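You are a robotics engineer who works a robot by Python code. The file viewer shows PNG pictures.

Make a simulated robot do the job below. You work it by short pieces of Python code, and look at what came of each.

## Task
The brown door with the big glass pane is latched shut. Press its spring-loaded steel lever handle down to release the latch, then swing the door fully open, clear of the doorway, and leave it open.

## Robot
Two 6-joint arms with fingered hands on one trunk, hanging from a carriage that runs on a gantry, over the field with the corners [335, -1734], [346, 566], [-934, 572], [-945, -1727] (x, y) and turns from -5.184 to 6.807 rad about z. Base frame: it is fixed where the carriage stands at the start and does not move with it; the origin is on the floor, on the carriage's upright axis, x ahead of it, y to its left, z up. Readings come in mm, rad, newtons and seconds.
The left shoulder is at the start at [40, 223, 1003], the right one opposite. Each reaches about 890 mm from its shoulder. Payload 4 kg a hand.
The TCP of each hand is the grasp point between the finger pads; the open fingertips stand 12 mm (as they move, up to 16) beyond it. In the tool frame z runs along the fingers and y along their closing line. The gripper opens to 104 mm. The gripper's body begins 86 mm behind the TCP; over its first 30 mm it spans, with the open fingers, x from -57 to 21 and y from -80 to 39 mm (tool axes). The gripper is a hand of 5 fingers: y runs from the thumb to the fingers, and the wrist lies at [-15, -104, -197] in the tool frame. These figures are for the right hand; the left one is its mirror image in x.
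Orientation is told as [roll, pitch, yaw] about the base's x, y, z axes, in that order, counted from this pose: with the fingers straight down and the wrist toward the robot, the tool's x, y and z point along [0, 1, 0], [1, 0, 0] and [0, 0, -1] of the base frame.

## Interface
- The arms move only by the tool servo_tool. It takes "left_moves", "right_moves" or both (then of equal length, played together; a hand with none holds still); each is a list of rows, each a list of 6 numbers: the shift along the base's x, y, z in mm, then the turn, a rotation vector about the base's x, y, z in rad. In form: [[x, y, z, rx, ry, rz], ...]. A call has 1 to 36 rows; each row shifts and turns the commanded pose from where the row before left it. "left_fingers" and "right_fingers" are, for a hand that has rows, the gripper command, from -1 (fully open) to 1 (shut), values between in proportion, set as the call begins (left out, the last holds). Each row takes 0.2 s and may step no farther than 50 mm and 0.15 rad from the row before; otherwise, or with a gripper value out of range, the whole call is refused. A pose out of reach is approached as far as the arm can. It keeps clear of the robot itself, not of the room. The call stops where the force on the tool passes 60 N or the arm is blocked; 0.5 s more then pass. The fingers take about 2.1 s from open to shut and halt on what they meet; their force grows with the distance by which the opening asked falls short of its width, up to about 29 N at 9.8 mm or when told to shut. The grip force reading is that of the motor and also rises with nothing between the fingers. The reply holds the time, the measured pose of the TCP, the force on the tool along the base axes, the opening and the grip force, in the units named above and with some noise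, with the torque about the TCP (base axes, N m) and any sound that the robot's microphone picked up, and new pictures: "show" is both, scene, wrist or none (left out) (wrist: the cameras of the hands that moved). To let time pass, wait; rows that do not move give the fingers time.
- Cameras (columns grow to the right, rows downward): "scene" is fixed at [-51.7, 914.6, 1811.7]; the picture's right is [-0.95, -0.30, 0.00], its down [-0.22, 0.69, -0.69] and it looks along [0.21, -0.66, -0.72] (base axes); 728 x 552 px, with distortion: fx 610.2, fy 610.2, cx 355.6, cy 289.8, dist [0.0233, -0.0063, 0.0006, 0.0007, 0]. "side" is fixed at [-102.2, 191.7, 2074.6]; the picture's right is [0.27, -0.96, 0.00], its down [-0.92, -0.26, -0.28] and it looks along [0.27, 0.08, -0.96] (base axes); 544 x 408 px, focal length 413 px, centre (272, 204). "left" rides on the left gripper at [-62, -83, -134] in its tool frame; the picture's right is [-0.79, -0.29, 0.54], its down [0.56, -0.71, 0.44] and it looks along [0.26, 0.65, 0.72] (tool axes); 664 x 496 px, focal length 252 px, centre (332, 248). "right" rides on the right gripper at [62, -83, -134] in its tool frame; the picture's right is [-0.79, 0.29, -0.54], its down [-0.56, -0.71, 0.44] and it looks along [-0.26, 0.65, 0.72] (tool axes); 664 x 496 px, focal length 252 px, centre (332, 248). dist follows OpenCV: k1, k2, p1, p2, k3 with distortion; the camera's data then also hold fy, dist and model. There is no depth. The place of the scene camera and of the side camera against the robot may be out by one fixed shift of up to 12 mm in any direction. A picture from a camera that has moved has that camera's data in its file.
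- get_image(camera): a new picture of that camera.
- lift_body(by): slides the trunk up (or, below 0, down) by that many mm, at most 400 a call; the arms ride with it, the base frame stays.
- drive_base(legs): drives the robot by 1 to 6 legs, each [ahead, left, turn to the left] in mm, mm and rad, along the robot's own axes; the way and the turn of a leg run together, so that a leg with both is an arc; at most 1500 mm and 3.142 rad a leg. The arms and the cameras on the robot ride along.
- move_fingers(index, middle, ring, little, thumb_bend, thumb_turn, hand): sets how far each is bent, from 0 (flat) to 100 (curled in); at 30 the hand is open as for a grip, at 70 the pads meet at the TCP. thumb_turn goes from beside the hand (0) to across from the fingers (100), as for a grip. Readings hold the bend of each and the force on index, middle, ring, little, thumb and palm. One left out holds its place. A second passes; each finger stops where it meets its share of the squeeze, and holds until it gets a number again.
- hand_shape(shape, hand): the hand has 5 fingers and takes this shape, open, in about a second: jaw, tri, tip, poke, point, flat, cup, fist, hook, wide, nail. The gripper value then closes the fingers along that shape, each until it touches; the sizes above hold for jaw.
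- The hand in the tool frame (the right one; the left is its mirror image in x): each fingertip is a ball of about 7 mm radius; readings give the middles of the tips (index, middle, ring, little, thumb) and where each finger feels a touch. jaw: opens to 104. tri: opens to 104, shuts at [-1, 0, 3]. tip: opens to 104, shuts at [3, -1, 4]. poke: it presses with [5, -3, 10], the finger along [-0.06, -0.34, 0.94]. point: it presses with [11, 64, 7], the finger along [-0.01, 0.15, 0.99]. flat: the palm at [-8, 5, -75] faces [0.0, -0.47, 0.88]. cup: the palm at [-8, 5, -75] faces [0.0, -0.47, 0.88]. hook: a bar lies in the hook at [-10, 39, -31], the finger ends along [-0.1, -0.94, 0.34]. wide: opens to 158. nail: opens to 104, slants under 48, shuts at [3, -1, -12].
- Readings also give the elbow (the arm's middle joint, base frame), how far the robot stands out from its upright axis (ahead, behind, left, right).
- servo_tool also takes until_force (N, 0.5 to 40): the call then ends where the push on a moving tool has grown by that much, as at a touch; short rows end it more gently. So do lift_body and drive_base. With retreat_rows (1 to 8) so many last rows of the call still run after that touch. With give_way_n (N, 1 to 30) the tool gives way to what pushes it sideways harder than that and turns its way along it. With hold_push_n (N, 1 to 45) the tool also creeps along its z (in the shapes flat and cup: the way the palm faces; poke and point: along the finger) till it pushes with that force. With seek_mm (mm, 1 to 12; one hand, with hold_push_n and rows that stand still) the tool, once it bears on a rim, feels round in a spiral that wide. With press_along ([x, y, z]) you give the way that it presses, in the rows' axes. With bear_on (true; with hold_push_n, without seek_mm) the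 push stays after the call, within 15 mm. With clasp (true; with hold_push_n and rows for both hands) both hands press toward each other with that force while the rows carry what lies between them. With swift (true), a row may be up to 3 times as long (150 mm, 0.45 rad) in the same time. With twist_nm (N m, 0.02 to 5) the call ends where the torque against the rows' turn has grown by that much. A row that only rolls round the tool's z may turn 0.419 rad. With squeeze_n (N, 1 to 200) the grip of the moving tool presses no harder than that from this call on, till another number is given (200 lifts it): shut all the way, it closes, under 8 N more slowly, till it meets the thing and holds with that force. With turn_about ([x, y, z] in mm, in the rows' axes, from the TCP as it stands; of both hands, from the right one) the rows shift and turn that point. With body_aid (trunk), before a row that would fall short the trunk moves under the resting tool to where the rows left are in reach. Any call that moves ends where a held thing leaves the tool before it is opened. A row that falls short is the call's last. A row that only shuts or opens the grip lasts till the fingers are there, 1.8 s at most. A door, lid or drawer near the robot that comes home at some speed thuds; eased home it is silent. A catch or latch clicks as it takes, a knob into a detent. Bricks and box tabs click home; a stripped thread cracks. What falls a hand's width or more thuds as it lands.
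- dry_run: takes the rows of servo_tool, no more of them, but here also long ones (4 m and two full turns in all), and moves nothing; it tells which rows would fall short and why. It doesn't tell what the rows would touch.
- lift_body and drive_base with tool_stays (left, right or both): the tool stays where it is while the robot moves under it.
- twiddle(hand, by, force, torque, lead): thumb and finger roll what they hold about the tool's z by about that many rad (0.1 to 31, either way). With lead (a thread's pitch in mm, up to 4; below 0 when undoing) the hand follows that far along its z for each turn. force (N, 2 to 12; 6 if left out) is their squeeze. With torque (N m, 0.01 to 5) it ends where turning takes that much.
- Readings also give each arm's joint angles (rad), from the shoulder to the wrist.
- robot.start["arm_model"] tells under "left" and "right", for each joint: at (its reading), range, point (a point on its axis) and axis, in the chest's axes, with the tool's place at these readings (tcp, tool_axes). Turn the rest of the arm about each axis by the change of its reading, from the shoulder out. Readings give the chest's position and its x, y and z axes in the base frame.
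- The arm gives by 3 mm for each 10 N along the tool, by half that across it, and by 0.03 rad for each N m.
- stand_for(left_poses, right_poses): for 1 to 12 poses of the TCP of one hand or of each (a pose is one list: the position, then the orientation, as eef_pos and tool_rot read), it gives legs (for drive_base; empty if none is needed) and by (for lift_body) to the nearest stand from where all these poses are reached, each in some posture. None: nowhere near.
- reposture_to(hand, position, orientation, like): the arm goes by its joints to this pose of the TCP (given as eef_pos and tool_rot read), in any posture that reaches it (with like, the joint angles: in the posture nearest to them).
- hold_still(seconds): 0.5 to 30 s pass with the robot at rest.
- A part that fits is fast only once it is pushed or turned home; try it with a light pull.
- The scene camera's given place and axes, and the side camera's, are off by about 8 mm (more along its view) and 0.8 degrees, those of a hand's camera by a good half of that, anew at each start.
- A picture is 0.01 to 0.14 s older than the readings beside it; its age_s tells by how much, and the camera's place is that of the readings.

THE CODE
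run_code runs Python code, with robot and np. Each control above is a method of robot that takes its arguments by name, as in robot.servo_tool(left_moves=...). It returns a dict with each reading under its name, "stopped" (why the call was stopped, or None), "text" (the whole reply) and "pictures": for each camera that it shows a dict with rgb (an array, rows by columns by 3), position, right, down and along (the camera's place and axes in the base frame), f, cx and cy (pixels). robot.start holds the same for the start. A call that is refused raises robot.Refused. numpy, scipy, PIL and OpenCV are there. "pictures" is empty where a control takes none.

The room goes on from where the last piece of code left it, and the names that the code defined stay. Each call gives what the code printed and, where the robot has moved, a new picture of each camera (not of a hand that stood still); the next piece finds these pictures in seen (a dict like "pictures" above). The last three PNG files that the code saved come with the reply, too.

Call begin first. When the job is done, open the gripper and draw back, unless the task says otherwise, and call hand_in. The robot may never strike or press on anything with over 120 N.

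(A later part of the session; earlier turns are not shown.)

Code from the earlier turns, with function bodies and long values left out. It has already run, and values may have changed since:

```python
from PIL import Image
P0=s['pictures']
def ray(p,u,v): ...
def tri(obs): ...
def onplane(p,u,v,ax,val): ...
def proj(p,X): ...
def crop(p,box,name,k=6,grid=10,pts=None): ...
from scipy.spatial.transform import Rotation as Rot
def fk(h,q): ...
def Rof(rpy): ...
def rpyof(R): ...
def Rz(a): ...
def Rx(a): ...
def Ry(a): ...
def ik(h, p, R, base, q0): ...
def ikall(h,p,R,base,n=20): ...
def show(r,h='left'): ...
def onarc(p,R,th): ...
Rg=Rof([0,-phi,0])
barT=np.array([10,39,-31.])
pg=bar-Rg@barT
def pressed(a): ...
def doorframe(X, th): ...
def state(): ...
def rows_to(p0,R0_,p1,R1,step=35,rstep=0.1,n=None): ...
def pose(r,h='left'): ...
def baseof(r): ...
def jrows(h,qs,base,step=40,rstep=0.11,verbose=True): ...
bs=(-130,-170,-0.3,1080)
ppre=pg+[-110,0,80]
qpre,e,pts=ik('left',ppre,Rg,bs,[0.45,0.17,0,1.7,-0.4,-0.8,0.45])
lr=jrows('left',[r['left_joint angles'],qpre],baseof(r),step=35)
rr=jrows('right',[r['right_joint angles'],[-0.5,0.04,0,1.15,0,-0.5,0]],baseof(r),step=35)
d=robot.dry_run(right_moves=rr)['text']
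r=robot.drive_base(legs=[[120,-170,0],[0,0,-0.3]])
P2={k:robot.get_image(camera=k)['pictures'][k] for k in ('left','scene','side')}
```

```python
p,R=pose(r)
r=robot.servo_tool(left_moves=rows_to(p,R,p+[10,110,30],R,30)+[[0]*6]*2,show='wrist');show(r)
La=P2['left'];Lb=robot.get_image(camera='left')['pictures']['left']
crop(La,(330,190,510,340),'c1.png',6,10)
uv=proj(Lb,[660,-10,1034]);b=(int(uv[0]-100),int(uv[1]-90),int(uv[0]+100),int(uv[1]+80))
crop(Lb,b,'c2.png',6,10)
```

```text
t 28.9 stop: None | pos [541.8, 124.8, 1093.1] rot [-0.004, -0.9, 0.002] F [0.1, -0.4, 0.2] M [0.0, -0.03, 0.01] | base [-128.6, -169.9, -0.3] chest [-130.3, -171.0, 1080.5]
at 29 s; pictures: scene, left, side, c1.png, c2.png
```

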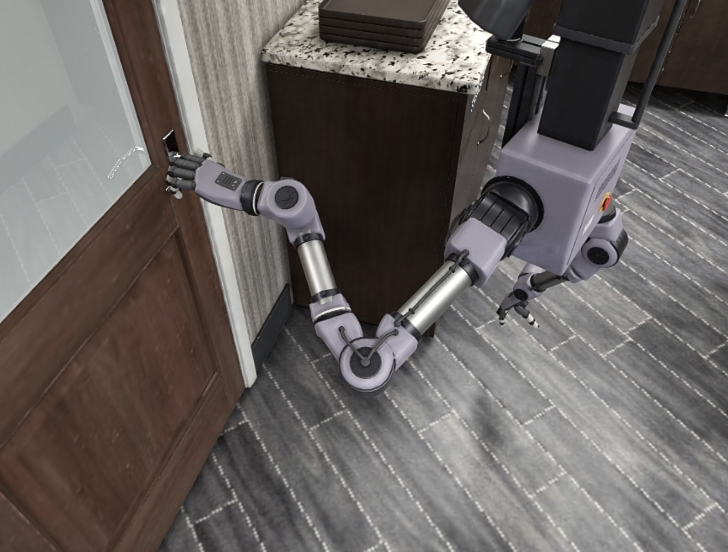

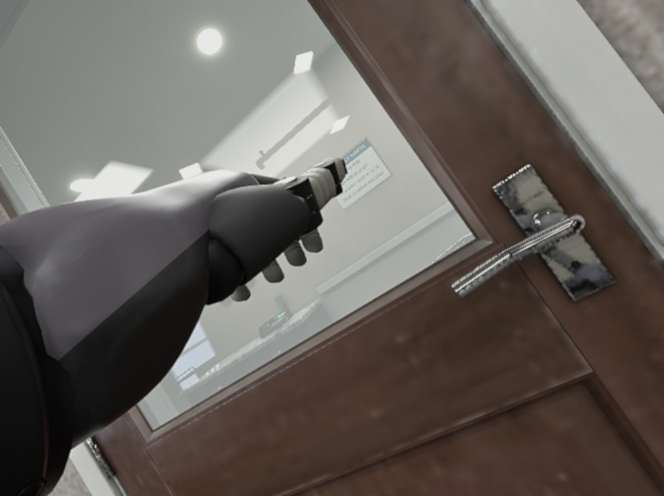

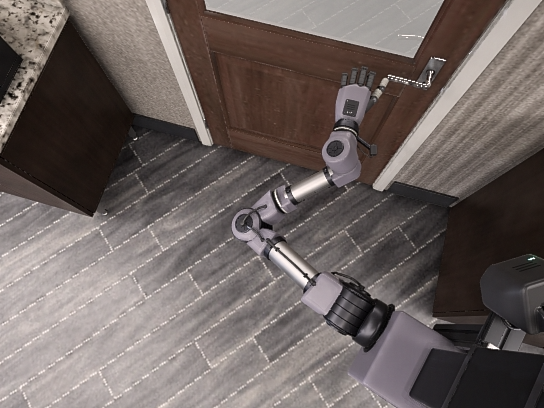

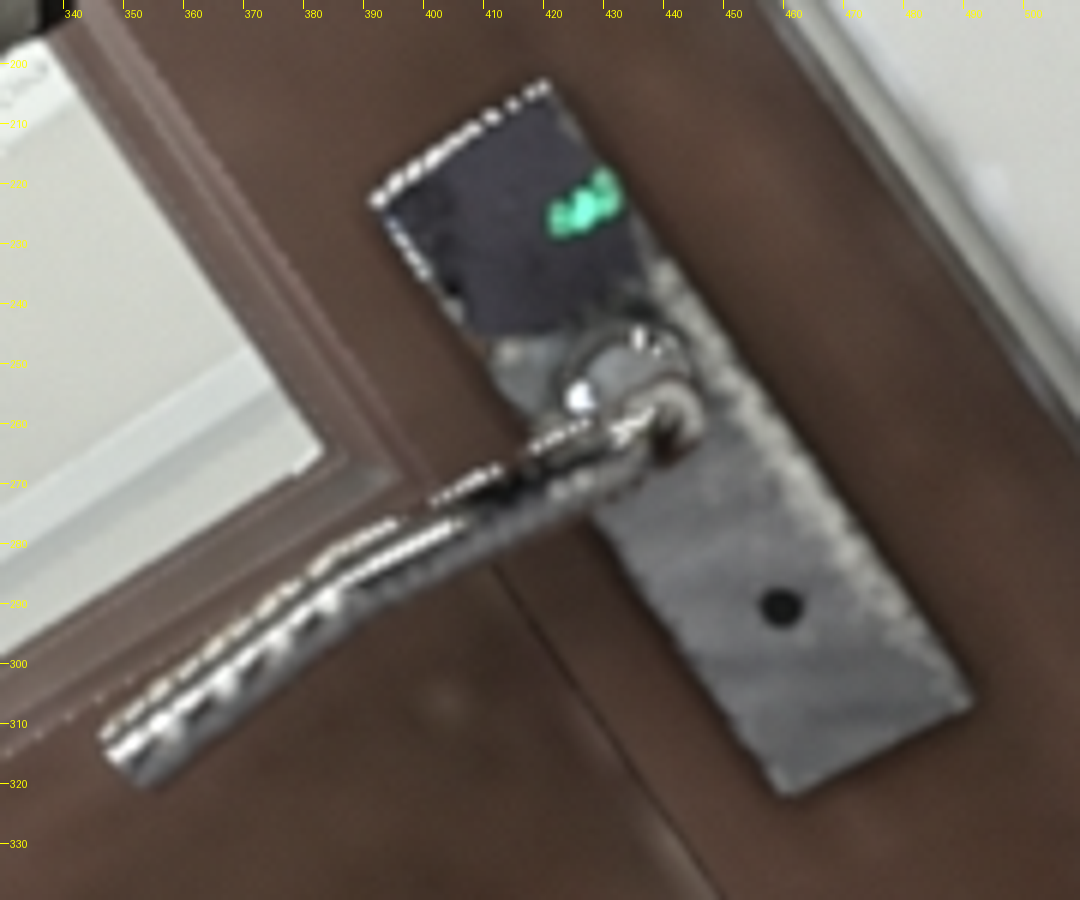

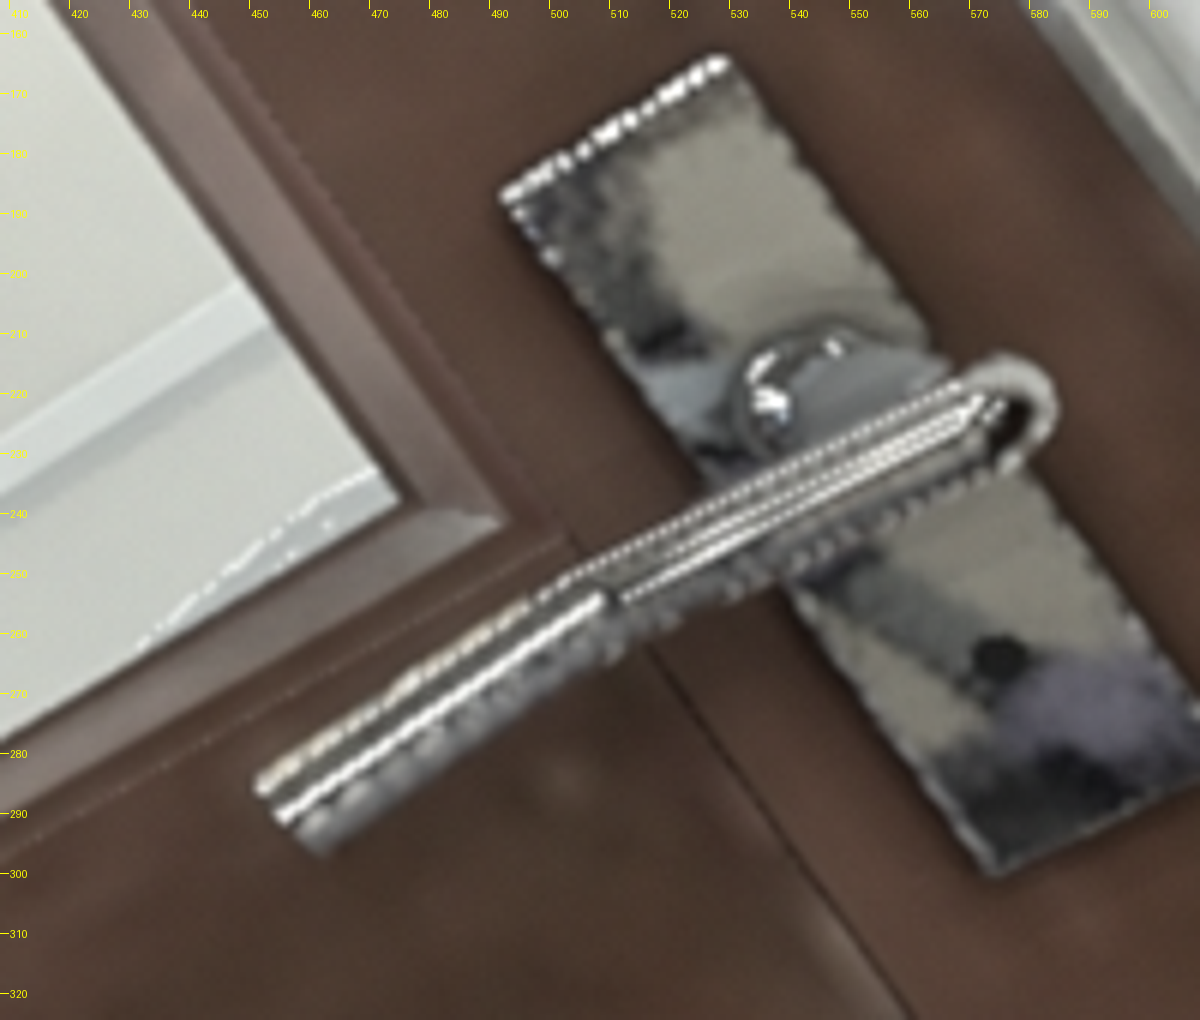

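```python
for n,a,b,c in [('tip',(350,316.5),(456,291),(180.5,270)),('elbow',(438.5,260),(575,223),(256,311)),('tl',(392,223),(492.5,187),(277.5,263)),('tr',(420.5,203.5),(529,164.5),(301,277.5)),('bl',(460.5,322),(574.5,300),(243.5,295.5)),('key',(459.5,291),(575,264),(259.5,295.5)),('glass',(383.5,265),(475.5,237.5),(248,250)),('mid',(388,287),(505,257),(218,292))]:
    print(n,tri([(La,*a),(Lb,*b)]),tri([(La,*a),(Lb,*b),(P0['right'],*c)]))
p,R=pose(r)
tips=[p+R@np.array(t) for t in r['left_fingertips']]
crop(Lb,(200,130,380,320),'c1.png',6,10,pts=tips+[p+R@barT])
print(np.array(tips).round(),(p+R@barT).round())
```

```text
tip (array([ 646.7,   54.5, 1024.8]), [1.0, 1.0]) (array([ 648.5,   55.4, 1024.4]), [0.9, 1.4, 1.2])
elbow (array([ 648.4,  -58.8, 1026.2]), [0.1, 0.1]) (array([ 649.4,  -57.4, 1026. ]), [1.4, 1.7, 3.1])
tl (array([ 700.8,  -41.6, 1085.6]), [0.9, 0.9]) (array([ 697.8,  -40.4, 1085.6]), [1.4, 1.2, 1.6])
tr (array([ 702.7,  -82.4, 1085. ]), [0.3, 0.3]) (array([ 698.6,  -79.8, 1084.9]), [2.1, 1.1, 2.9])
bl (array([700. , -40.4, 938.7]), [0.8, 0.8]) (array([695.9, -38.4, 940.7]), [2.1, 1.4, 2.7])
key (array([699.6, -60.4, 971.9]), [0.8, 0.8]) (array([695.9, -58.1, 973.2]), [2.1, 1.5, 2.9])
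glass (array([ 714.9,   -0.9, 1045.5]), [0.8, 0.8]) (array([ 714.3,    0.2, 1045.6]), [1.2, 1.4, 2.0])
mid (array([ 651.5,    0.6, 1029.2]), [0.3, 0.3]) (array([ 645.9,    1.3, 1030.5]), [1.7, 0.9, 1.3])
[[ 550.  116. 1129.]
 [ 557.  135. 1128.]
 [ 550.  154. 1126.]
 [ 532.  173. 1129.]
 [ 539.   76. 1157.]] [ 542.  135. 1143.]
at 29 s; pictures: c1.png
```

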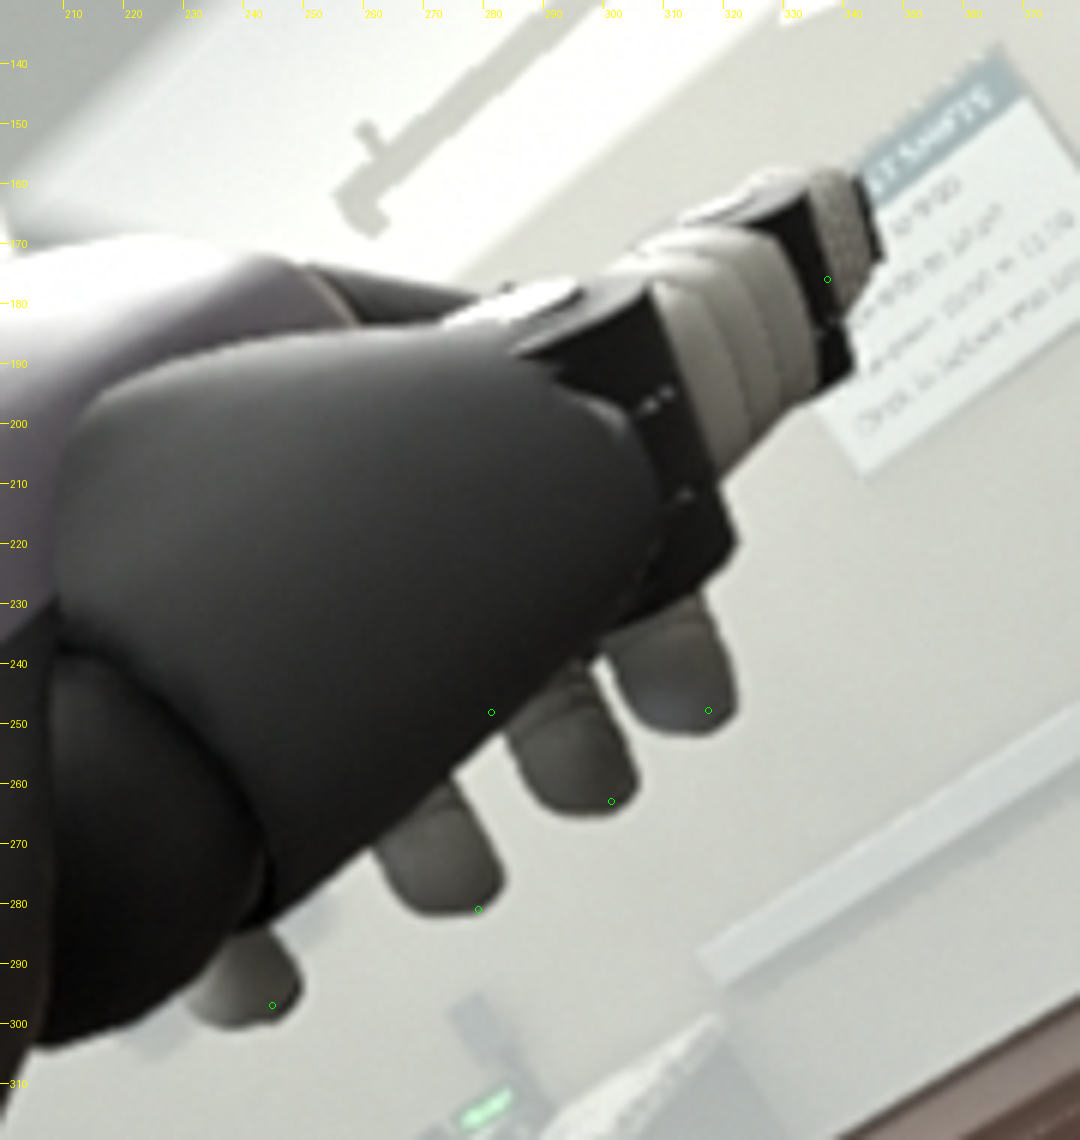

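```python
p,R=pose(r)
t1=np.array([600,20,1040.])
r=robot.servo_tool(left_moves=rows_to(p,R,t1,Rg,25));show(r)
p,R=pose(r)
r=robot.servo_tool(left_moves=rows_to(p,R,[655,20,1030.],Rg,5),until_force=4);show(r)
P={k:robot.get_image(camera=k)['pictures'][k] for k in ('left','scene','side')}
crop(P['scene'],(120,90,280,220),'c1.png',7)
crop(P['side'],(360,20,470,130),'c2.png',9)
```

```text
t 30.7 stop: None | pos [600.1, 20.3, 1042.9] rot [-0.002, -0.9, 0.002] F [-0.5, -0.7, -0.5] M [0.0, 0.0, -0.03] | base [-128.6, -169.9, -0.3] chest [-130.3, -170.9, 1080.5]
t 33.7 stop: None | pos [654.4, 19.4, 1026.7] rot [-0.001, -0.902, 0.002] F [0.0, 0.3, -1.2] M [-0.01, 0.0, -0.03] | base [-128.6, -169.9, -0.3] chest [-130.4, -171.1, 1080.5]
at 34 s; pictures: scene, left, side, c1.png, c2.png
```

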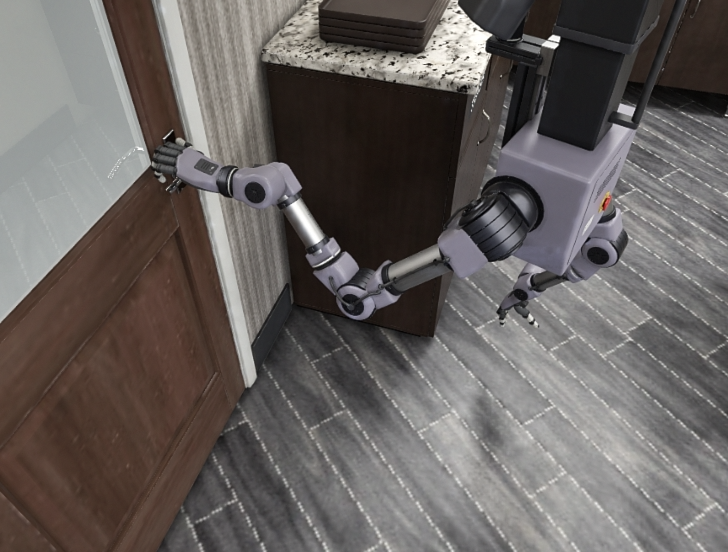

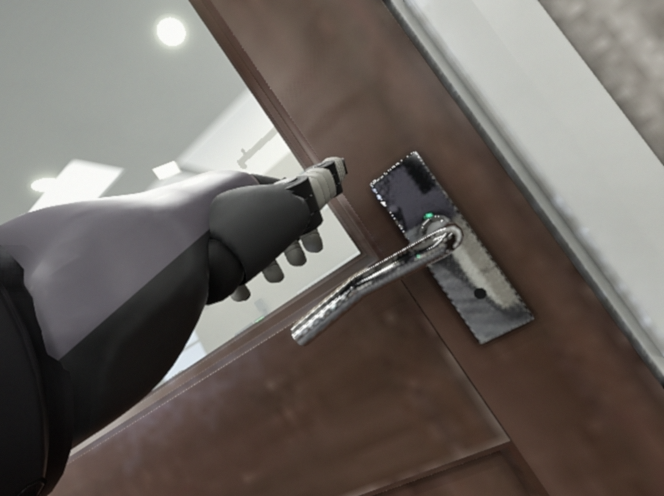

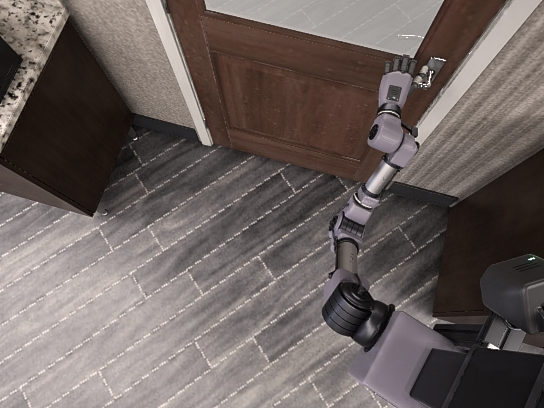

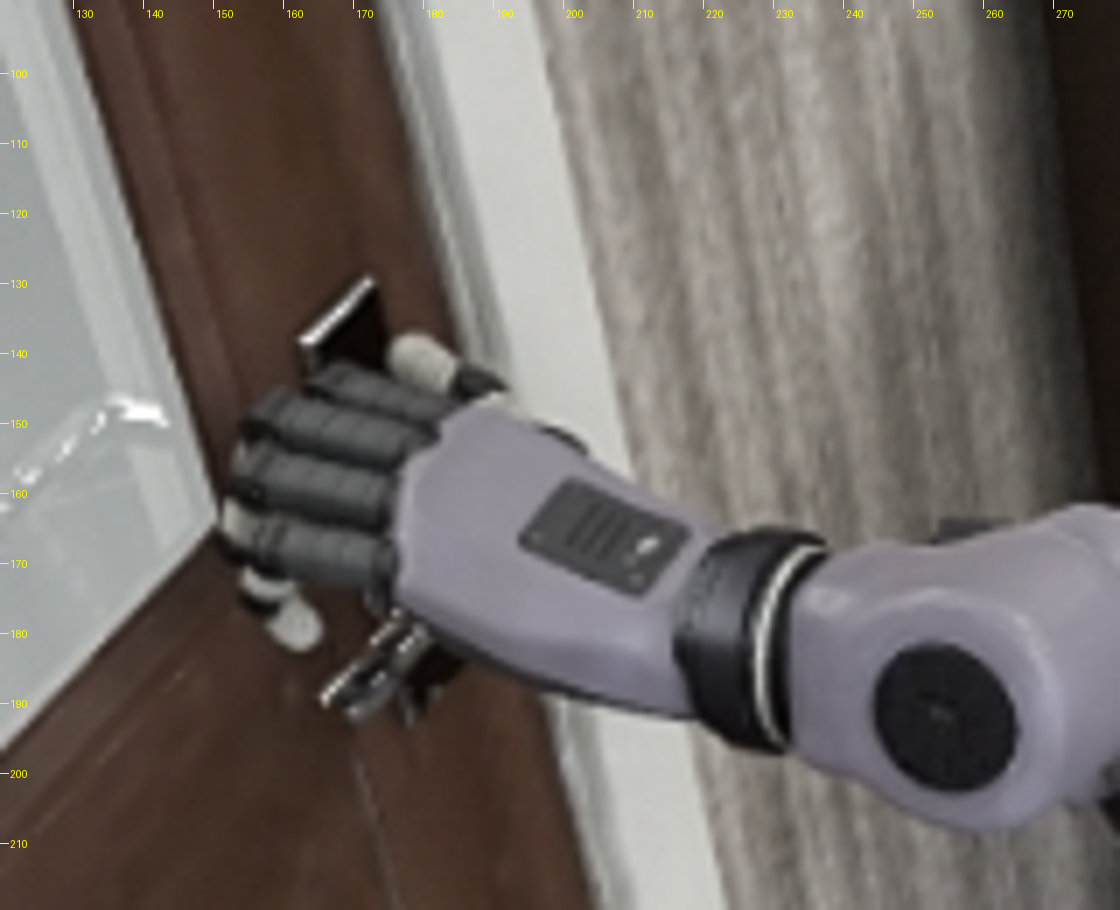

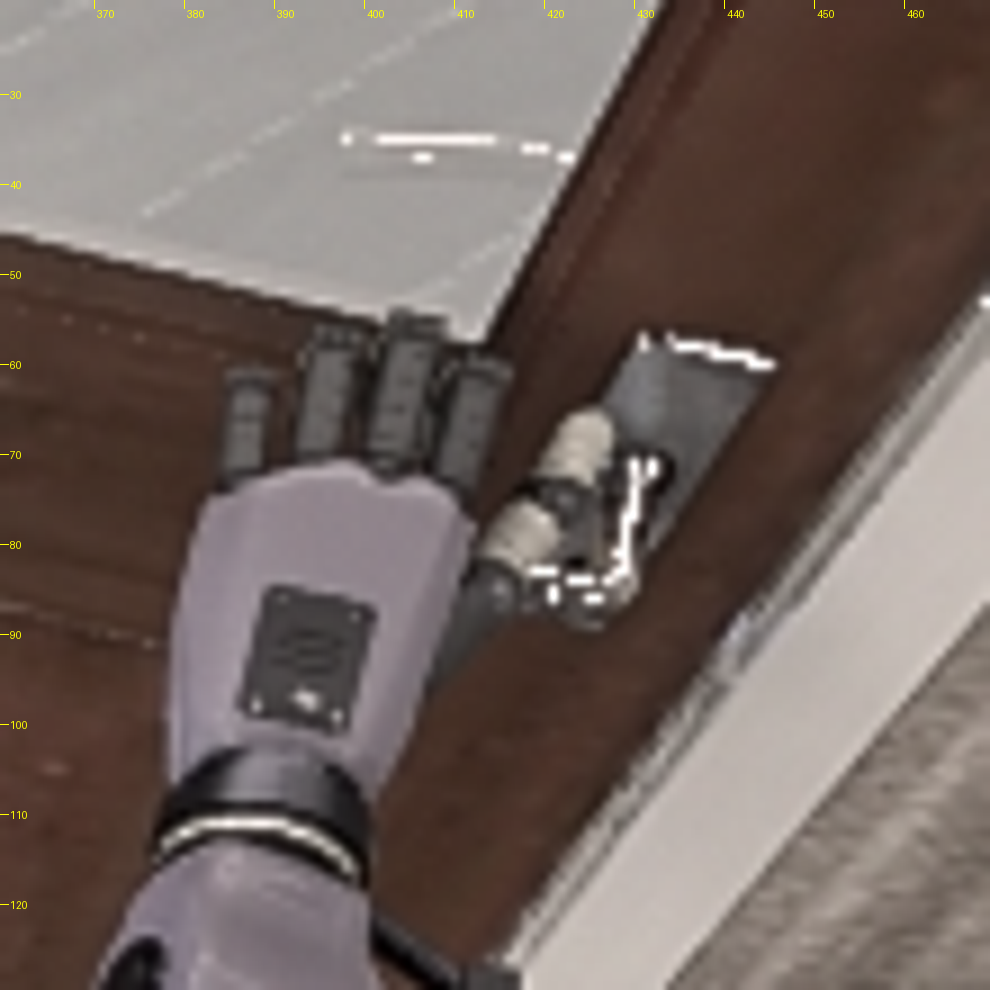

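```python
def fing(r,h='left'):
    print({k:v for k,v in r.items() if k.startswith(h) and any(w in k for w in ('bend','finger','touch','grip','opening'))})
    for l in r['text'].split('\n'):
        if any(w in l.lower() for w in ('sound','heard','click','thud','microphone')): print('SOUND',l)
def look(b1=(120,90,280,220),b2=(360,20,470,130)):
    P={k:robot.get_image(camera=k)['pictures'][k] for k in ('scene','side')}
    a=Image.fromarray(P['scene']['rgb']).crop(b1);b=Image.fromarray(P['side']['rgb']).crop(b2)
    a=a.resize((int(a.width*600/a.height),600),Image.BICUBIC);b=b.resize((int(b.width*600/b.height),600),Image.BICUBIC)
    im=Image.new('RGB',(a.width+b.width,600));im.paste(a,(0,0));im.paste(b,(a.width,0));im.save('c1.png')
    return P
r=robot.servo_tool(left_moves=[[0.15,0,-3,0,0,0]]*18,until_force=3);show(r);fing(r)
print(r['text'])
P=look()
```

```text
t 38.1 stop: stopped in row 18 (left hand): the force on the tool changed by as much as was asked; the commanded pose now lies on the row's line, as far along as the tool got | pos [657.7, 20.6, 977.5] rot [-0.006, -0.902, 0.002] F [0.0, -0.8, 1.0] M [-0.07, 0.05, -0.07] | base [-128.6, -169.9, -0.3] chest [-130.2, -171.1, 1080.4]
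{'left_opening': 39.7, 'left_grip_force': 0.1, 'left_bend': [60.0, 53.0, 59.0, 68.0, 77.0, 13.0], 'left_finger forces': [0.0, 0.1, 0.9, 0.0, 1.7, 0.0], 'left_fingertips': [[-9.1, 33.3, -16.4], [10.2, 36.8, -9.8], [28.4, 30.0, -15.1], [47.7, 22.1, -30.5], [-49.0, 48.7, -42.2]], 'left_touch': [None, None, [30.0, 29.4, -21.4], None, [-44.6, 32.6, -44.2]]}
time: 38.1
left_eef_pos: [657.7, 20.6, 977.5]
left_tool_rot: [-0.006, -0.902, 0.002]
left_force: [0.0, -0.8, 1.0]
left_moment: [-0.07, 0.05, -0.07]
left_opening: 39.7
left_grip_force: 0.1
left_shape: hook
left_bend: [60.0, 53.0, 59.0, 68.0, 77.0, 13.0]
left_finger forces: [0.0, 0.1, 0.9, 0.0, 1.7, 0.0]
left_fingertips: [[-9.1, 33.3, -16.4], [10.2, 36.8, -9.8], [28.4, 30.0, -15.1], [47.7, 22.1, -30.5], [-49.0, 48.7, -42.2]]
left_touch: [-, -, [30.0, 29.4, -21.4], -, [-44.6, 32.6, -44.2]]
left_joint angles: [0.569, 0.258, 0.0, 1.714, -0.206, -0.798, 0.372]
left_elbow: [192.5, 56.5, 818.3]
right_eef_pos: [-157.6, -475.0, 278.5]
right_tool_rot: [-0.043, 0.492, -0.296]
right_force: [-0.7, 0.2, 0.8]
right_moment: [0.02, -0.01, 0.03]
right_opening: 103.9
right_grip_force: 0.1
right_shape: jaw
right_bend: [30.0, 30.0, 30.0, 30.0, 30.0, 98.0]
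right_finger forces: [0.1, 0.1, 0.0, 0.0, 0.0, 0.0]
right_fingertips: [[10.9, 58.4, 3.2], [-10.1, 58.1, 3.5], [-30.9, 58.3, 0.1], [-55.3, 55.3, -17.8], [-0.1, -58.9, 1.5]]
right_joint angles: [-0.501, 0.04, 0.0, 1.147, -0.002, -0.494, -0.005]
right_elbow: [-291.6, -365.6, 765.7]
left joints allow a turn about the tool's z of: [2.618, -2.793]
trunk travel left (down, up): [-413.0, 387.0]
robot x, y, heading: [-128.6, -169.9, -0.3]
stands out: [726.0, 167.0, 471.0, 360.0]
chest position: [-130.2, -171.1, 1080.4]
chest axes: [[0.9554, -0.2954, 0.0001], [0.2954, 0.9554, 0.0], [-0.0001, 0.0, 1.0]]
stopped in row 18 (left hand): the force on the tool changed by as much as was asked; the commanded pose now lies on the row's line, as far along as the tool got
at 38 s; pictures: scene, left, side, c1.png
```

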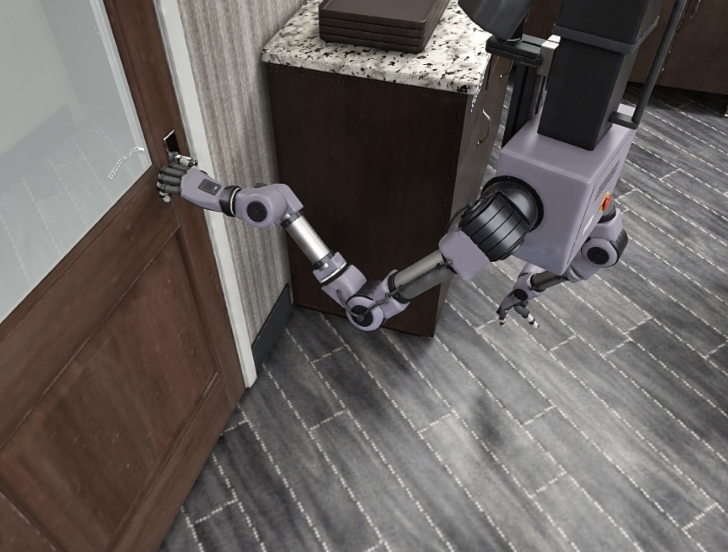

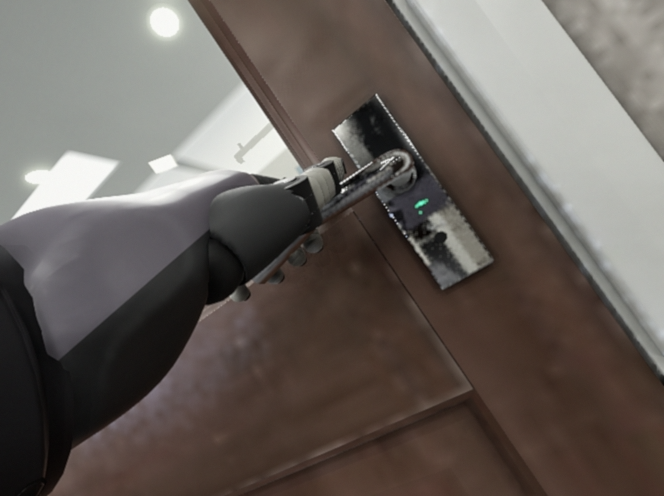

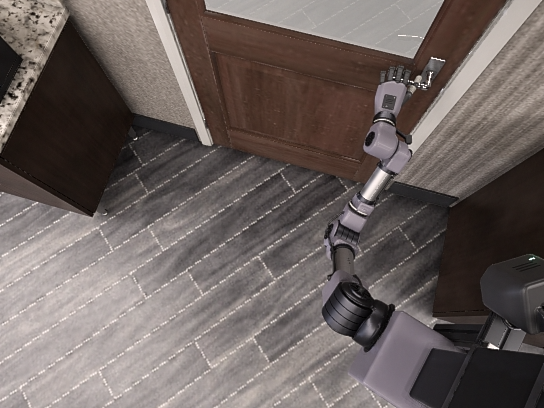

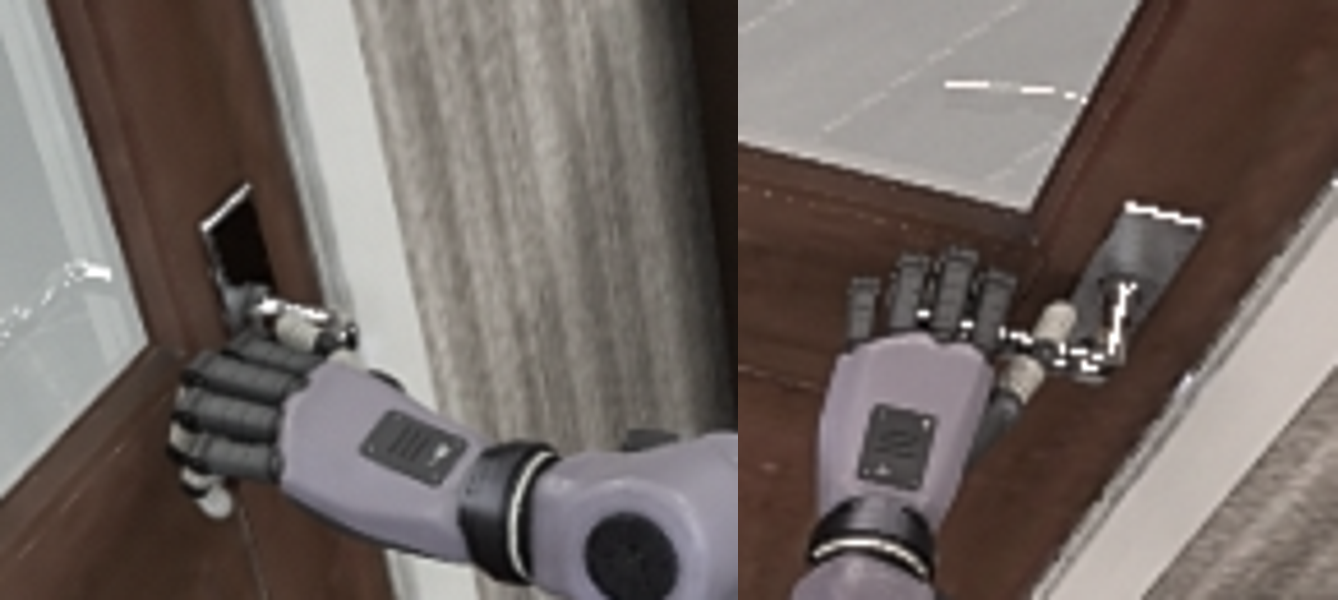

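```python
r=robot.servo_tool(left_moves=[[0.3,0,5,0,0,0]]*5,until_force=5);show(r)
r=robot.move_fingers(hand='left',thumb_turn=0,thumb_bend=55);fing(r)
p,R=pose(r);print(np.array([p+R@np.array(t) for t in r['left_fingertips']]).round())
P=look()
```

```text
t 39.5 stop: None | pos [657.2, 20.4, 1001.1] rot [-0.001, -0.901, 0.002] F [0.5, 0.3, -0.5] M [0.02, 0.0, -0.01] | base [-128.6, -169.9, -0.3] chest [-130.3, -171.1, 1080.5]
{'left_opening': 74.8, 'left_grip_force': 0.1, 'left_bend': [60.0, 53.0, 58.0, 68.0, 74.0, 0.0], 'left_finger forces': [0.0, 0.1, 0.1, 0.0, 0.1, 0.1], 'left_fingertips': [[-9.1, 33.3, -16.4], [10.2, 36.8, -9.8], [29.7, 31.5, -15.1], [47.7, 22.1, -30.5], [-87.8, 18.9, -59.9]]}
[[ 665.   11. 1037.]
 [ 672.   31. 1036.]
 [ 665.   50. 1035.]
 [ 647.   68. 1037.]
 [ 622.  -67. 1053.]]
at 41 s; pictures: scene, left, side, c1.png
```

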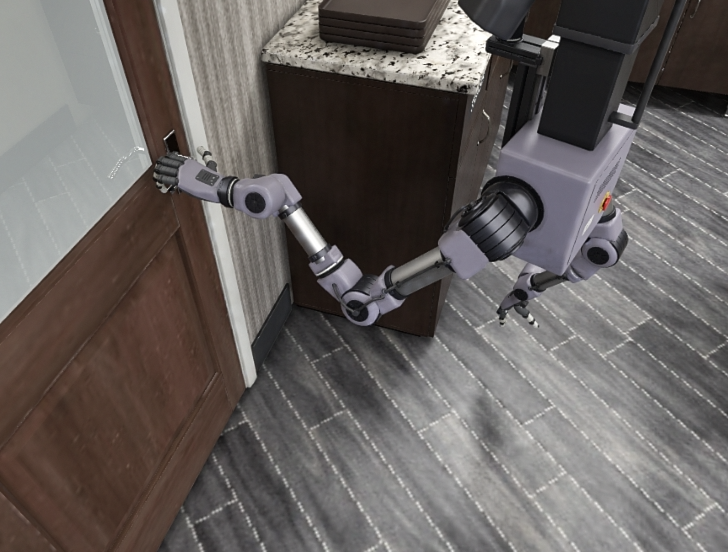

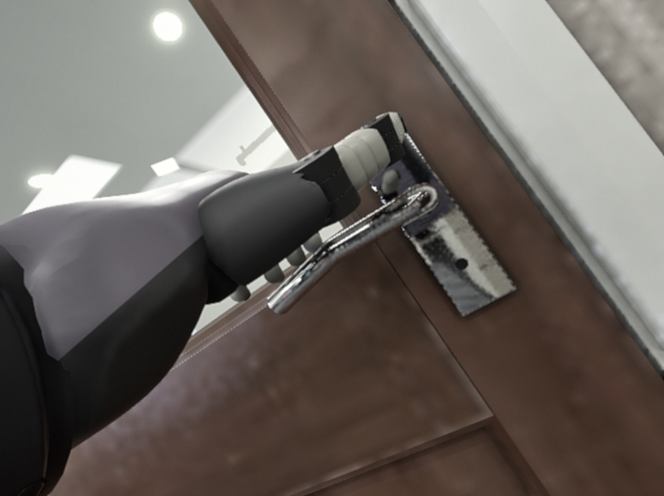

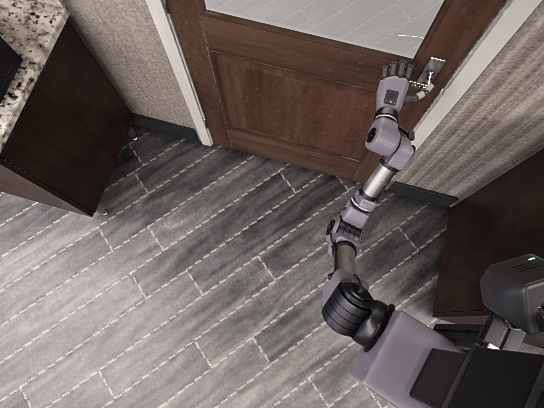

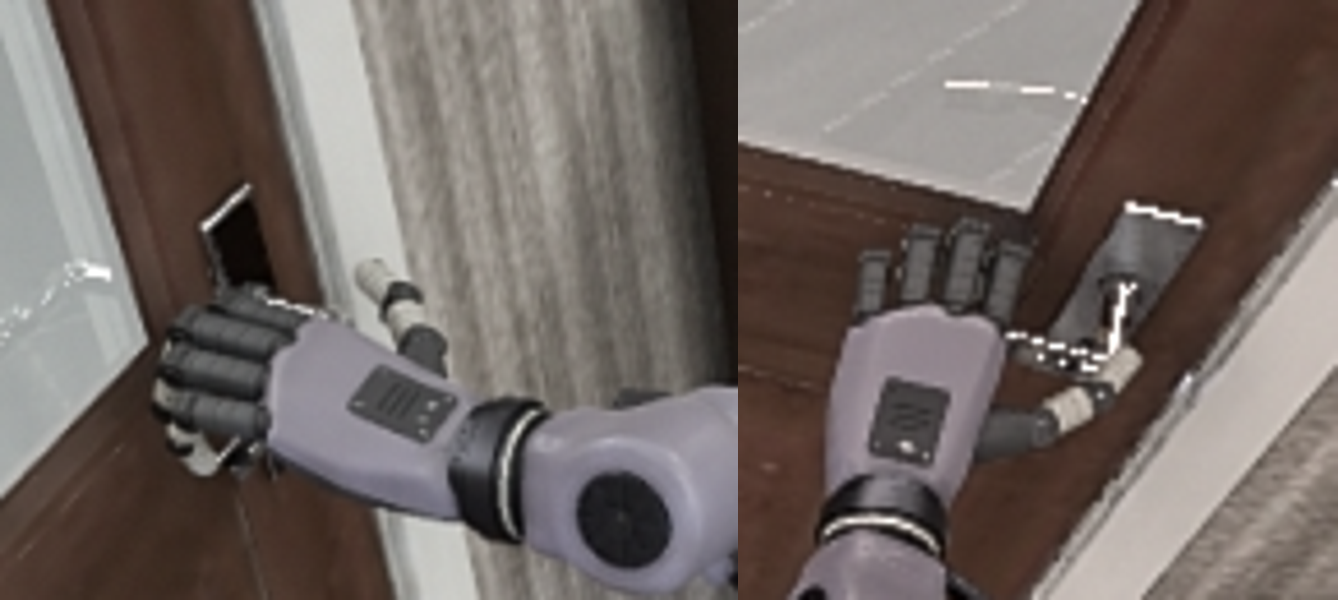

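```python
r=robot.move_fingers(hand='left',index=50,middle=50,ring=50,little=45,thumb_bend=50);fing(r)
r=robot.servo_tool(left_moves=[[-0.1,-0.1,-3,0,0,0]]*18,until_force=3);show(r);fing(r)
def touches(r,h='left'):
    p,R=pose(r,h)
    print('touch base:',[None if t is None else (p+R@np.array(t)).round().tolist() for t in r.get(h+'_touch',[])])
touches(r)
P=look()
```

```text
{'left_opening': 100.8, 'left_grip_force': 0.0, 'left_bend': [71.0, 52.0, 56.0, 71.0, 40.0, 0.0], 'left_finger forces': [0.0, 0.1, 0.0, 0.0, 0.0, 0.1], 'left_fingertips': [[-6.7, 16.1, -4.5], [10.3, 30.3, 2.2], [27.8, 28.3, -3.1], [44.8, 10.7, -20.2], [-100.0, -6.9, -70.1]]}
t 45.0 stop: stopped in row 13 (left hand): the force on the tool changed by as much as was asked; the commanded pose now lies on the row's line, as far along as the tool got | pos [656.3, 19.7, 969.7] rot [-0.006, -0.899, 0.003] F [-0.3, 1.0, 2.1] M [-0.06, -0.01, 0.01] | base [-128.6, -169.9, -0.3] chest [-130.2, -171.0, 1080.4]
{'left_opening': 109.3, 'left_grip_force': 0.5, 'left_bend': [50.0, 50.0, 50.0, 45.0, 38.0, 0.0], 'left_finger forces': [1.5, 0.0, 0.1, 0.0, 0.0, 0.0], 'left_fingertips': [[-7.8, 32.9, 4.9], [9.8, 31.9, 4.0], [29.0, 33.2, 0.2], [50.9, 40.6, -12.5], [-100.0, -6.9, -70.1]], 'left_touch': [[-12.6, 33.5, -37.5], None, None, None, None]}
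touch base: [[648.0, 7.0, 1019.0], None, None, None, None]
at 45 s; pictures: scene, left, side, c1.png
```

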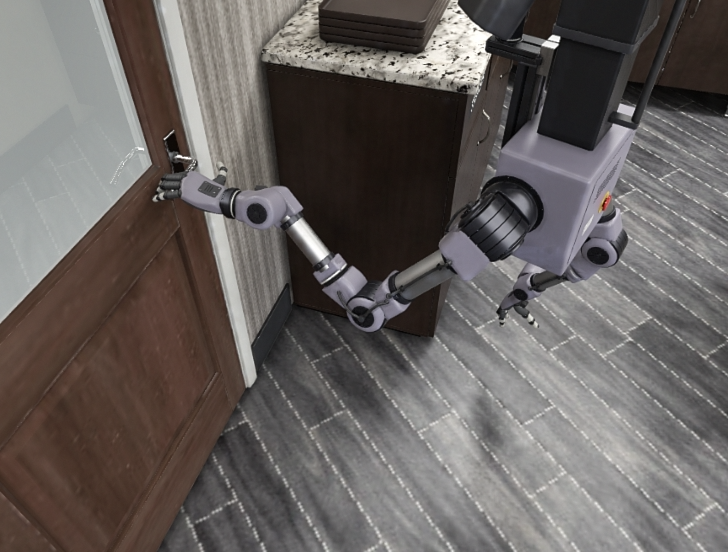

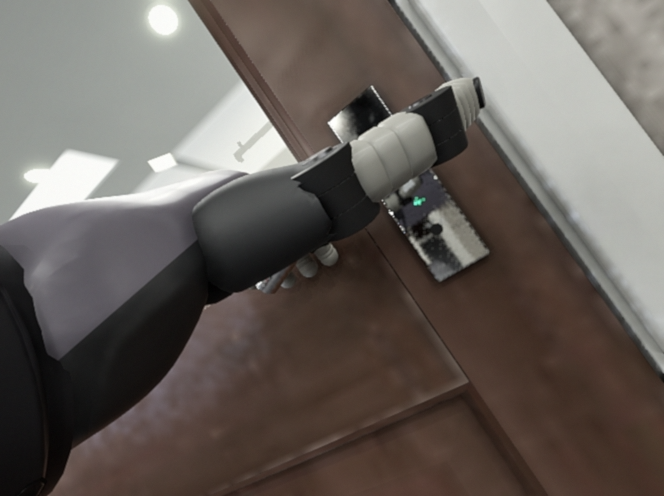

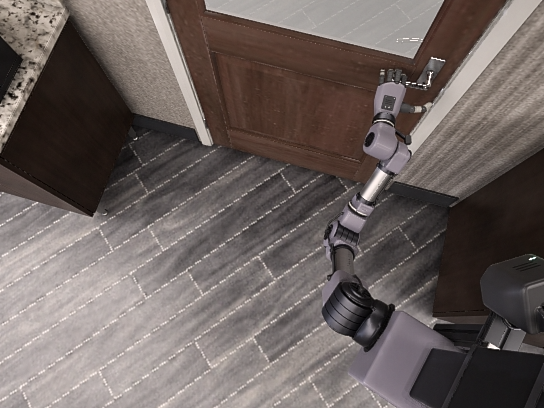

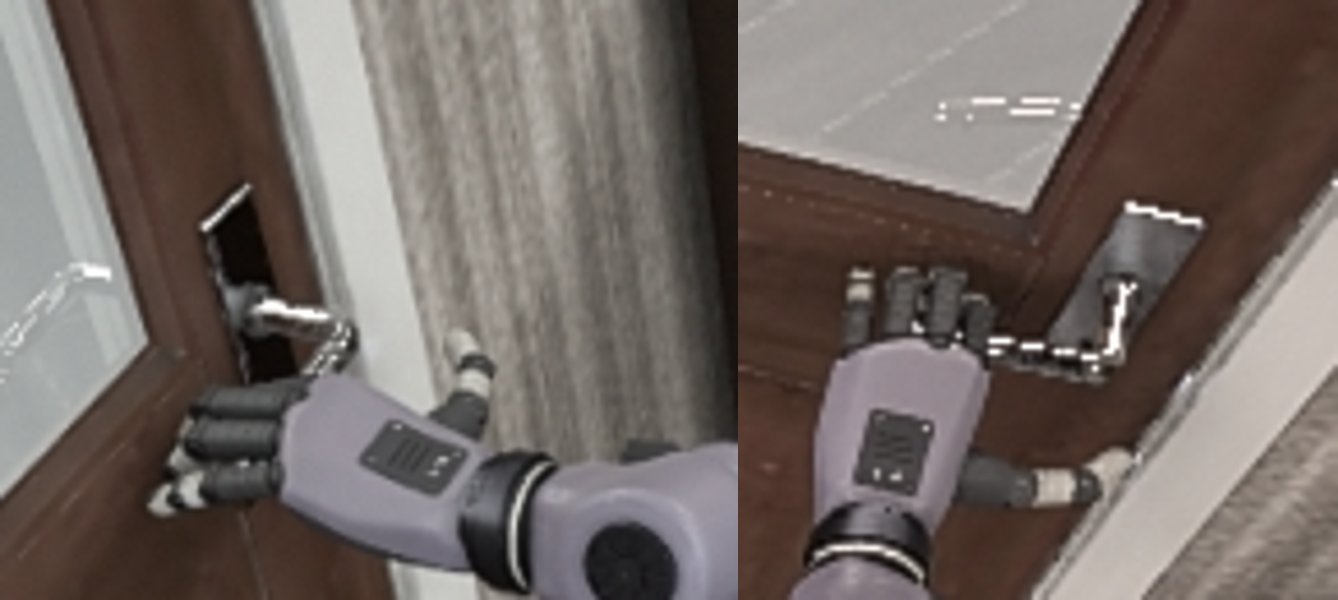

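```python
r=robot.servo_tool(left_moves=[[0,0,6,0,0,0]]*10,until_force=6);show(r)
r=robot.hand_shape(shape='hook',hand='left')
r=robot.hold_still(seconds=1);fing(r)
r=robot.move_fingers(hand='left',thumb_turn=0,thumb_bend=50)
r=robot.hold_still(seconds=1);fing(r)
p,R=pose(r)
r=robot.servo_tool(left_moves=rows_to(p,R,[659,17,1000],Rg,5),until_force=3);show(r)
r=robot.servo_tool(left_moves=[[0,0,-3,0,0,0]]*16,until_force=2.5);show(r);fing(r);touches(r)
P=look()
```

```text
t 48.3 stop: None | pos [656.6, 19.2, 1029.7] rot [-0.002, -0.902, 0.002] F [-0.4, 1.4, 0.3] M [-0.02, -0.02, 0.04] | base [-128.6, -169.9, -0.3] chest [-130.4, -171.1, 1080.5]
{'left_opening': 40.0, 'left_grip_force': 0.1, 'left_bend': [59.0, 53.0, 58.0, 67.0, 77.0, 13.0], 'left_finger forces': [0.0, 0.1, 0.0, 0.0, 0.1, 0.0], 'left_fingertips': [[-9.3, 32.8, -16.9], [9.8, 35.2, -10.4], [28.1, 31.1, -14.9], [47.9, 20.8, -30.1], [-49.2, 47.5, -42.7]]}
{'left_opening': 98.2, 'left_grip_force': 0.2, 'left_bend': [59.0, 53.0, 58.0, 67.0, 41.0, 0.0], 'left_finger forces': [0.0, 0.1, 0.1, 0.0, 0.0, 0.0], 'left_fingertips': [[-9.3, 32.8, -16.9], [9.8, 35.2, -10.4], [28.1, 31.1, -14.9], [47.9, 20.8, -30.1], [-101.5, -7.2, -70.5]]}
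t 54.1 stop: None | pos [659.3, 16.7, 1001.3] rot [0.011, -0.898, -0.008] F [-0.6, -0.2, 0.5] M [0.0, 0.01, 0.01] | base [-128.6, -169.9, -0.3] chest [-130.3, -171.1, 1080.5]
t 57.6 stop: stopped in row 15 (left hand): the force on the tool changed by as much as was asked; the commanded pose now lies on the row's line, as far along as the tool got | pos [658.8, 18.1, 961.7] rot [0.01, -0.898, -0.006] F [-0.9, 0.6, 2.2] M [-0.03, -0.01, 0.0] | base [-128.6, -169.9, -0.3] chest [-130.2, -171.0, 1080.4]
{'left_opening': 98.5, 'left_grip_force': 0.7, 'left_bend': [58.0, 53.0, 58.0, 67.0, 41.0, 0.0], 'left_finger forces': [1.5, 0.0, 0.0, 0.0, 0.0, 0.1], 'left_fingertips': [[-8.7, 33.7, -16.4], [9.8, 35.2, -10.4], [28.1, 31.1, -14.9], [47.9, 20.8, -30.1], [-101.5, -7.2, -70.5]], 'left_touch': [[-12.8, 42.6, -51.6], None, None, None, None]}
touch base: [[645.0, 5.0, 1027.0], None, None, None, None]
at 58 s; pictures: scene, left, side, c1.png
```

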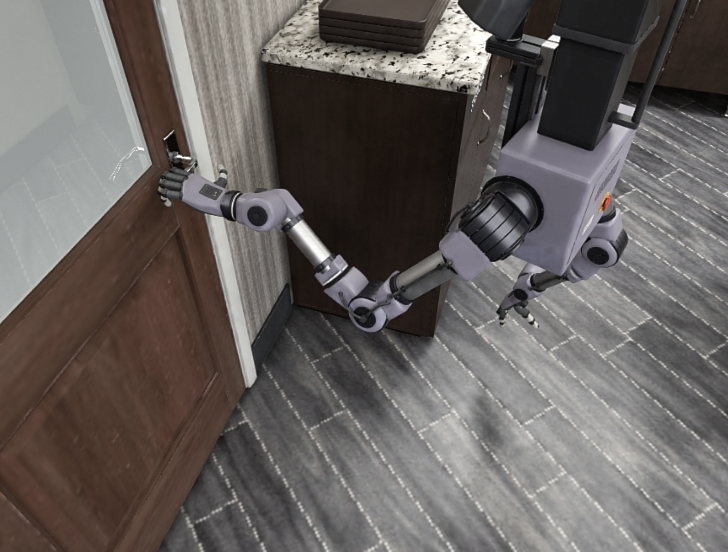

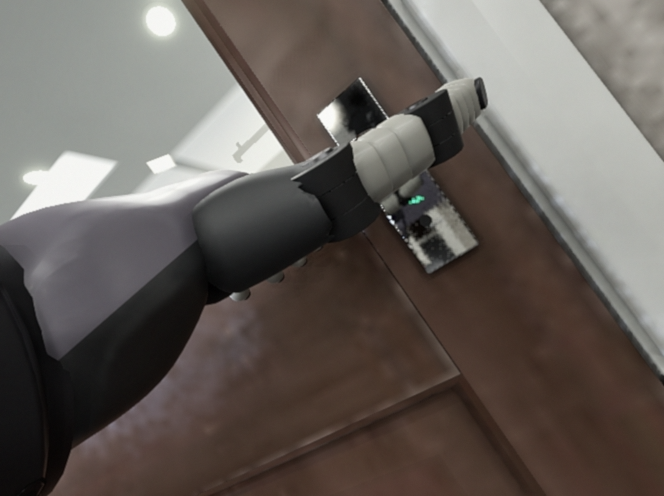

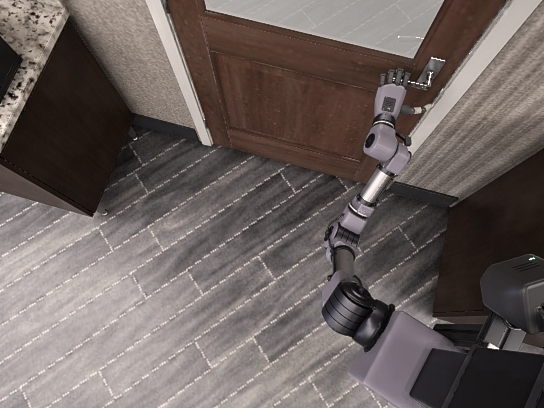

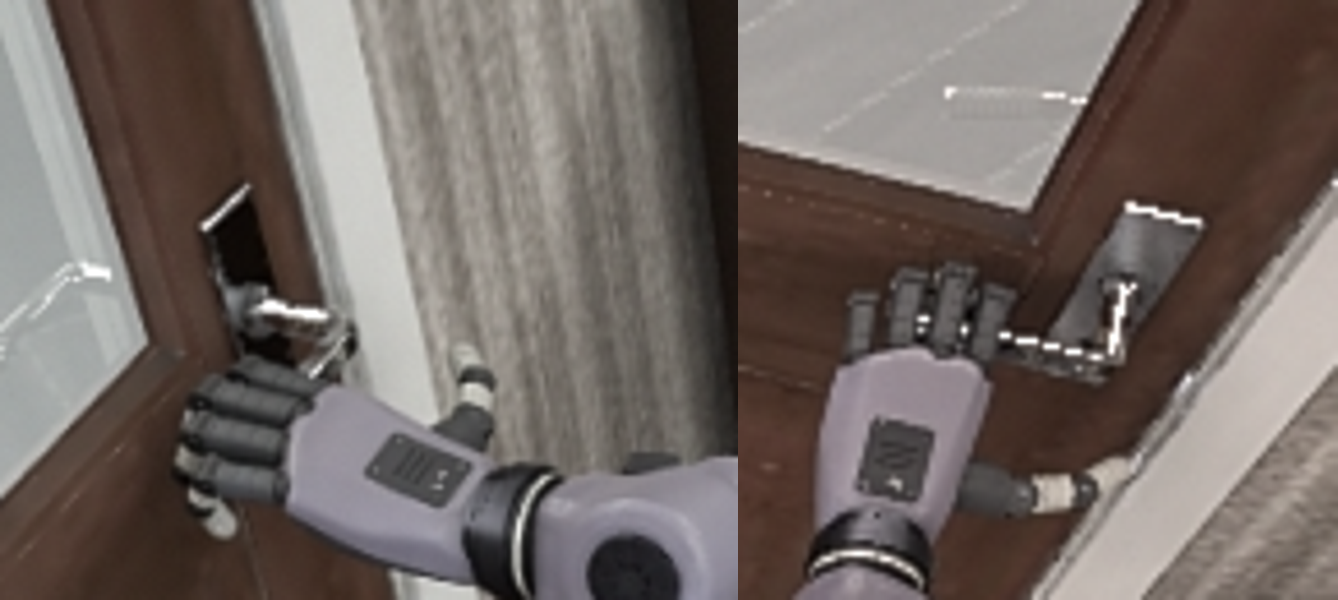

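```python
piv=np.array([647,-58,1027.])
def press_rows(p,ang,n,pv=None,axis=np.array([1.,0,0])):
    pv=piv if pv is None else pv
    rows=[];Q=Rot.from_rotvec(-axis*ang/n).as_matrix();p=np.array(p,float)
    for i in range(n):
        p2=pv+Q@(p-pv);rows.append([float(x) for x in np.r_[p2-p,-axis*ang/n]]);p=p2
    return rows
for i in range(3):
    p,R=pose(r)
    r=robot.servo_tool(left_moves=press_rows(p,0.15,5)+[[0]*6]*2,until_force=8);show(r);fing(r);touches(r)
    if r['stopped']: break
P=look()
```

```text
t 59.2 stop: None | pos [659.6, 7.2, 952.3] rot [-0.236, -0.888, 0.181] F [-0.1, 1.7, 3.1] M [-0.12, 0.06, -0.04] | base [-128.6, -169.9, -0.3] chest [-130.2, -170.9, 1080.5]
{'left_opening': 98.5, 'left_grip_force': 1.1, 'left_bend': [58.0, 53.0, 58.0, 67.0, 41.0, 0.0], 'left_finger forces': [3.3, 0.1, 0.0, 0.0, 0.1, 0.0], 'left_fingertips': [[-8.7, 33.7, -16.4], [9.8, 35.2, -10.4], [28.1, 31.1, -14.9], [47.9, 20.8, -30.1], [-101.5, -7.2, -70.5]], 'left_touch': [[-13.7, 44.0, -52.8], None, None, None, None]}
touch base: [[645.0, 4.0, 1021.0], None, None, None, None]
t 61.1 stop: None | pos [659.4, -3.8, 942.4] rot [-0.463, -0.843, 0.36] F [-0.4, 2.5, 3.3] M [-0.17, 0.05, -0.01] | base [-128.6, -169.9, -0.3] chest [-130.1, -170.8, 1080.5]
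{'left_opening': 98.6, 'left_grip_force': 1.9, 'left_bend': [58.0, 53.0, 58.0, 67.0, 41.0, 0.0], 'left_finger forces': [3.5, 0.0, 0.0, 0.2, 0.0, 0.1], 'left_fingertips': [[-8.7, 33.7, -16.4], [9.8, 35.2, -10.4], [28.1, 31.1, -14.9], [47.9, 20.8, -30.1], [-101.5, -7.2, -70.5]], 'left_touch': [[-12.7, 43.3, -52.0], None, None, None, None]}
touch base: [[646.0, 4.0, 1009.0], None, None, None, None]
t 62.6 stop: None | pos [659.5, -17.3, 935.8] rot [-0.658, -0.778, 0.498] F [0.5, 3.4, 4.6] M [-0.17, 0.06, -0.06] | base [-128.6, -169.9, -0.3] chest [-130.0, -170.6, 1080.5]
{'left_opening': 98.6, 'left_grip_force': 2.7, 'left_bend': [58.0, 53.0, 58.0, 67.0, 41.0, 0.0], 'left_finger forces': [4.7, 0.0, 0.1, 0.2, 0.1, 0.0], 'left_fingertips': [[-8.6, 35.2, -15.8], [9.8, 35.2, -10.4], [28.1, 31.1, -14.9], [47.9, 20.8, -30.1], [-101.5, -7.2, -70.5]], 'left_touch': [[-13.1, 44.7, -52.1], None, None, None, None]}
touch base: [[647.0, 0.0, 1002.0], None, None, None, None]
at 63 s; pictures: scene, left, side, c1.png
```

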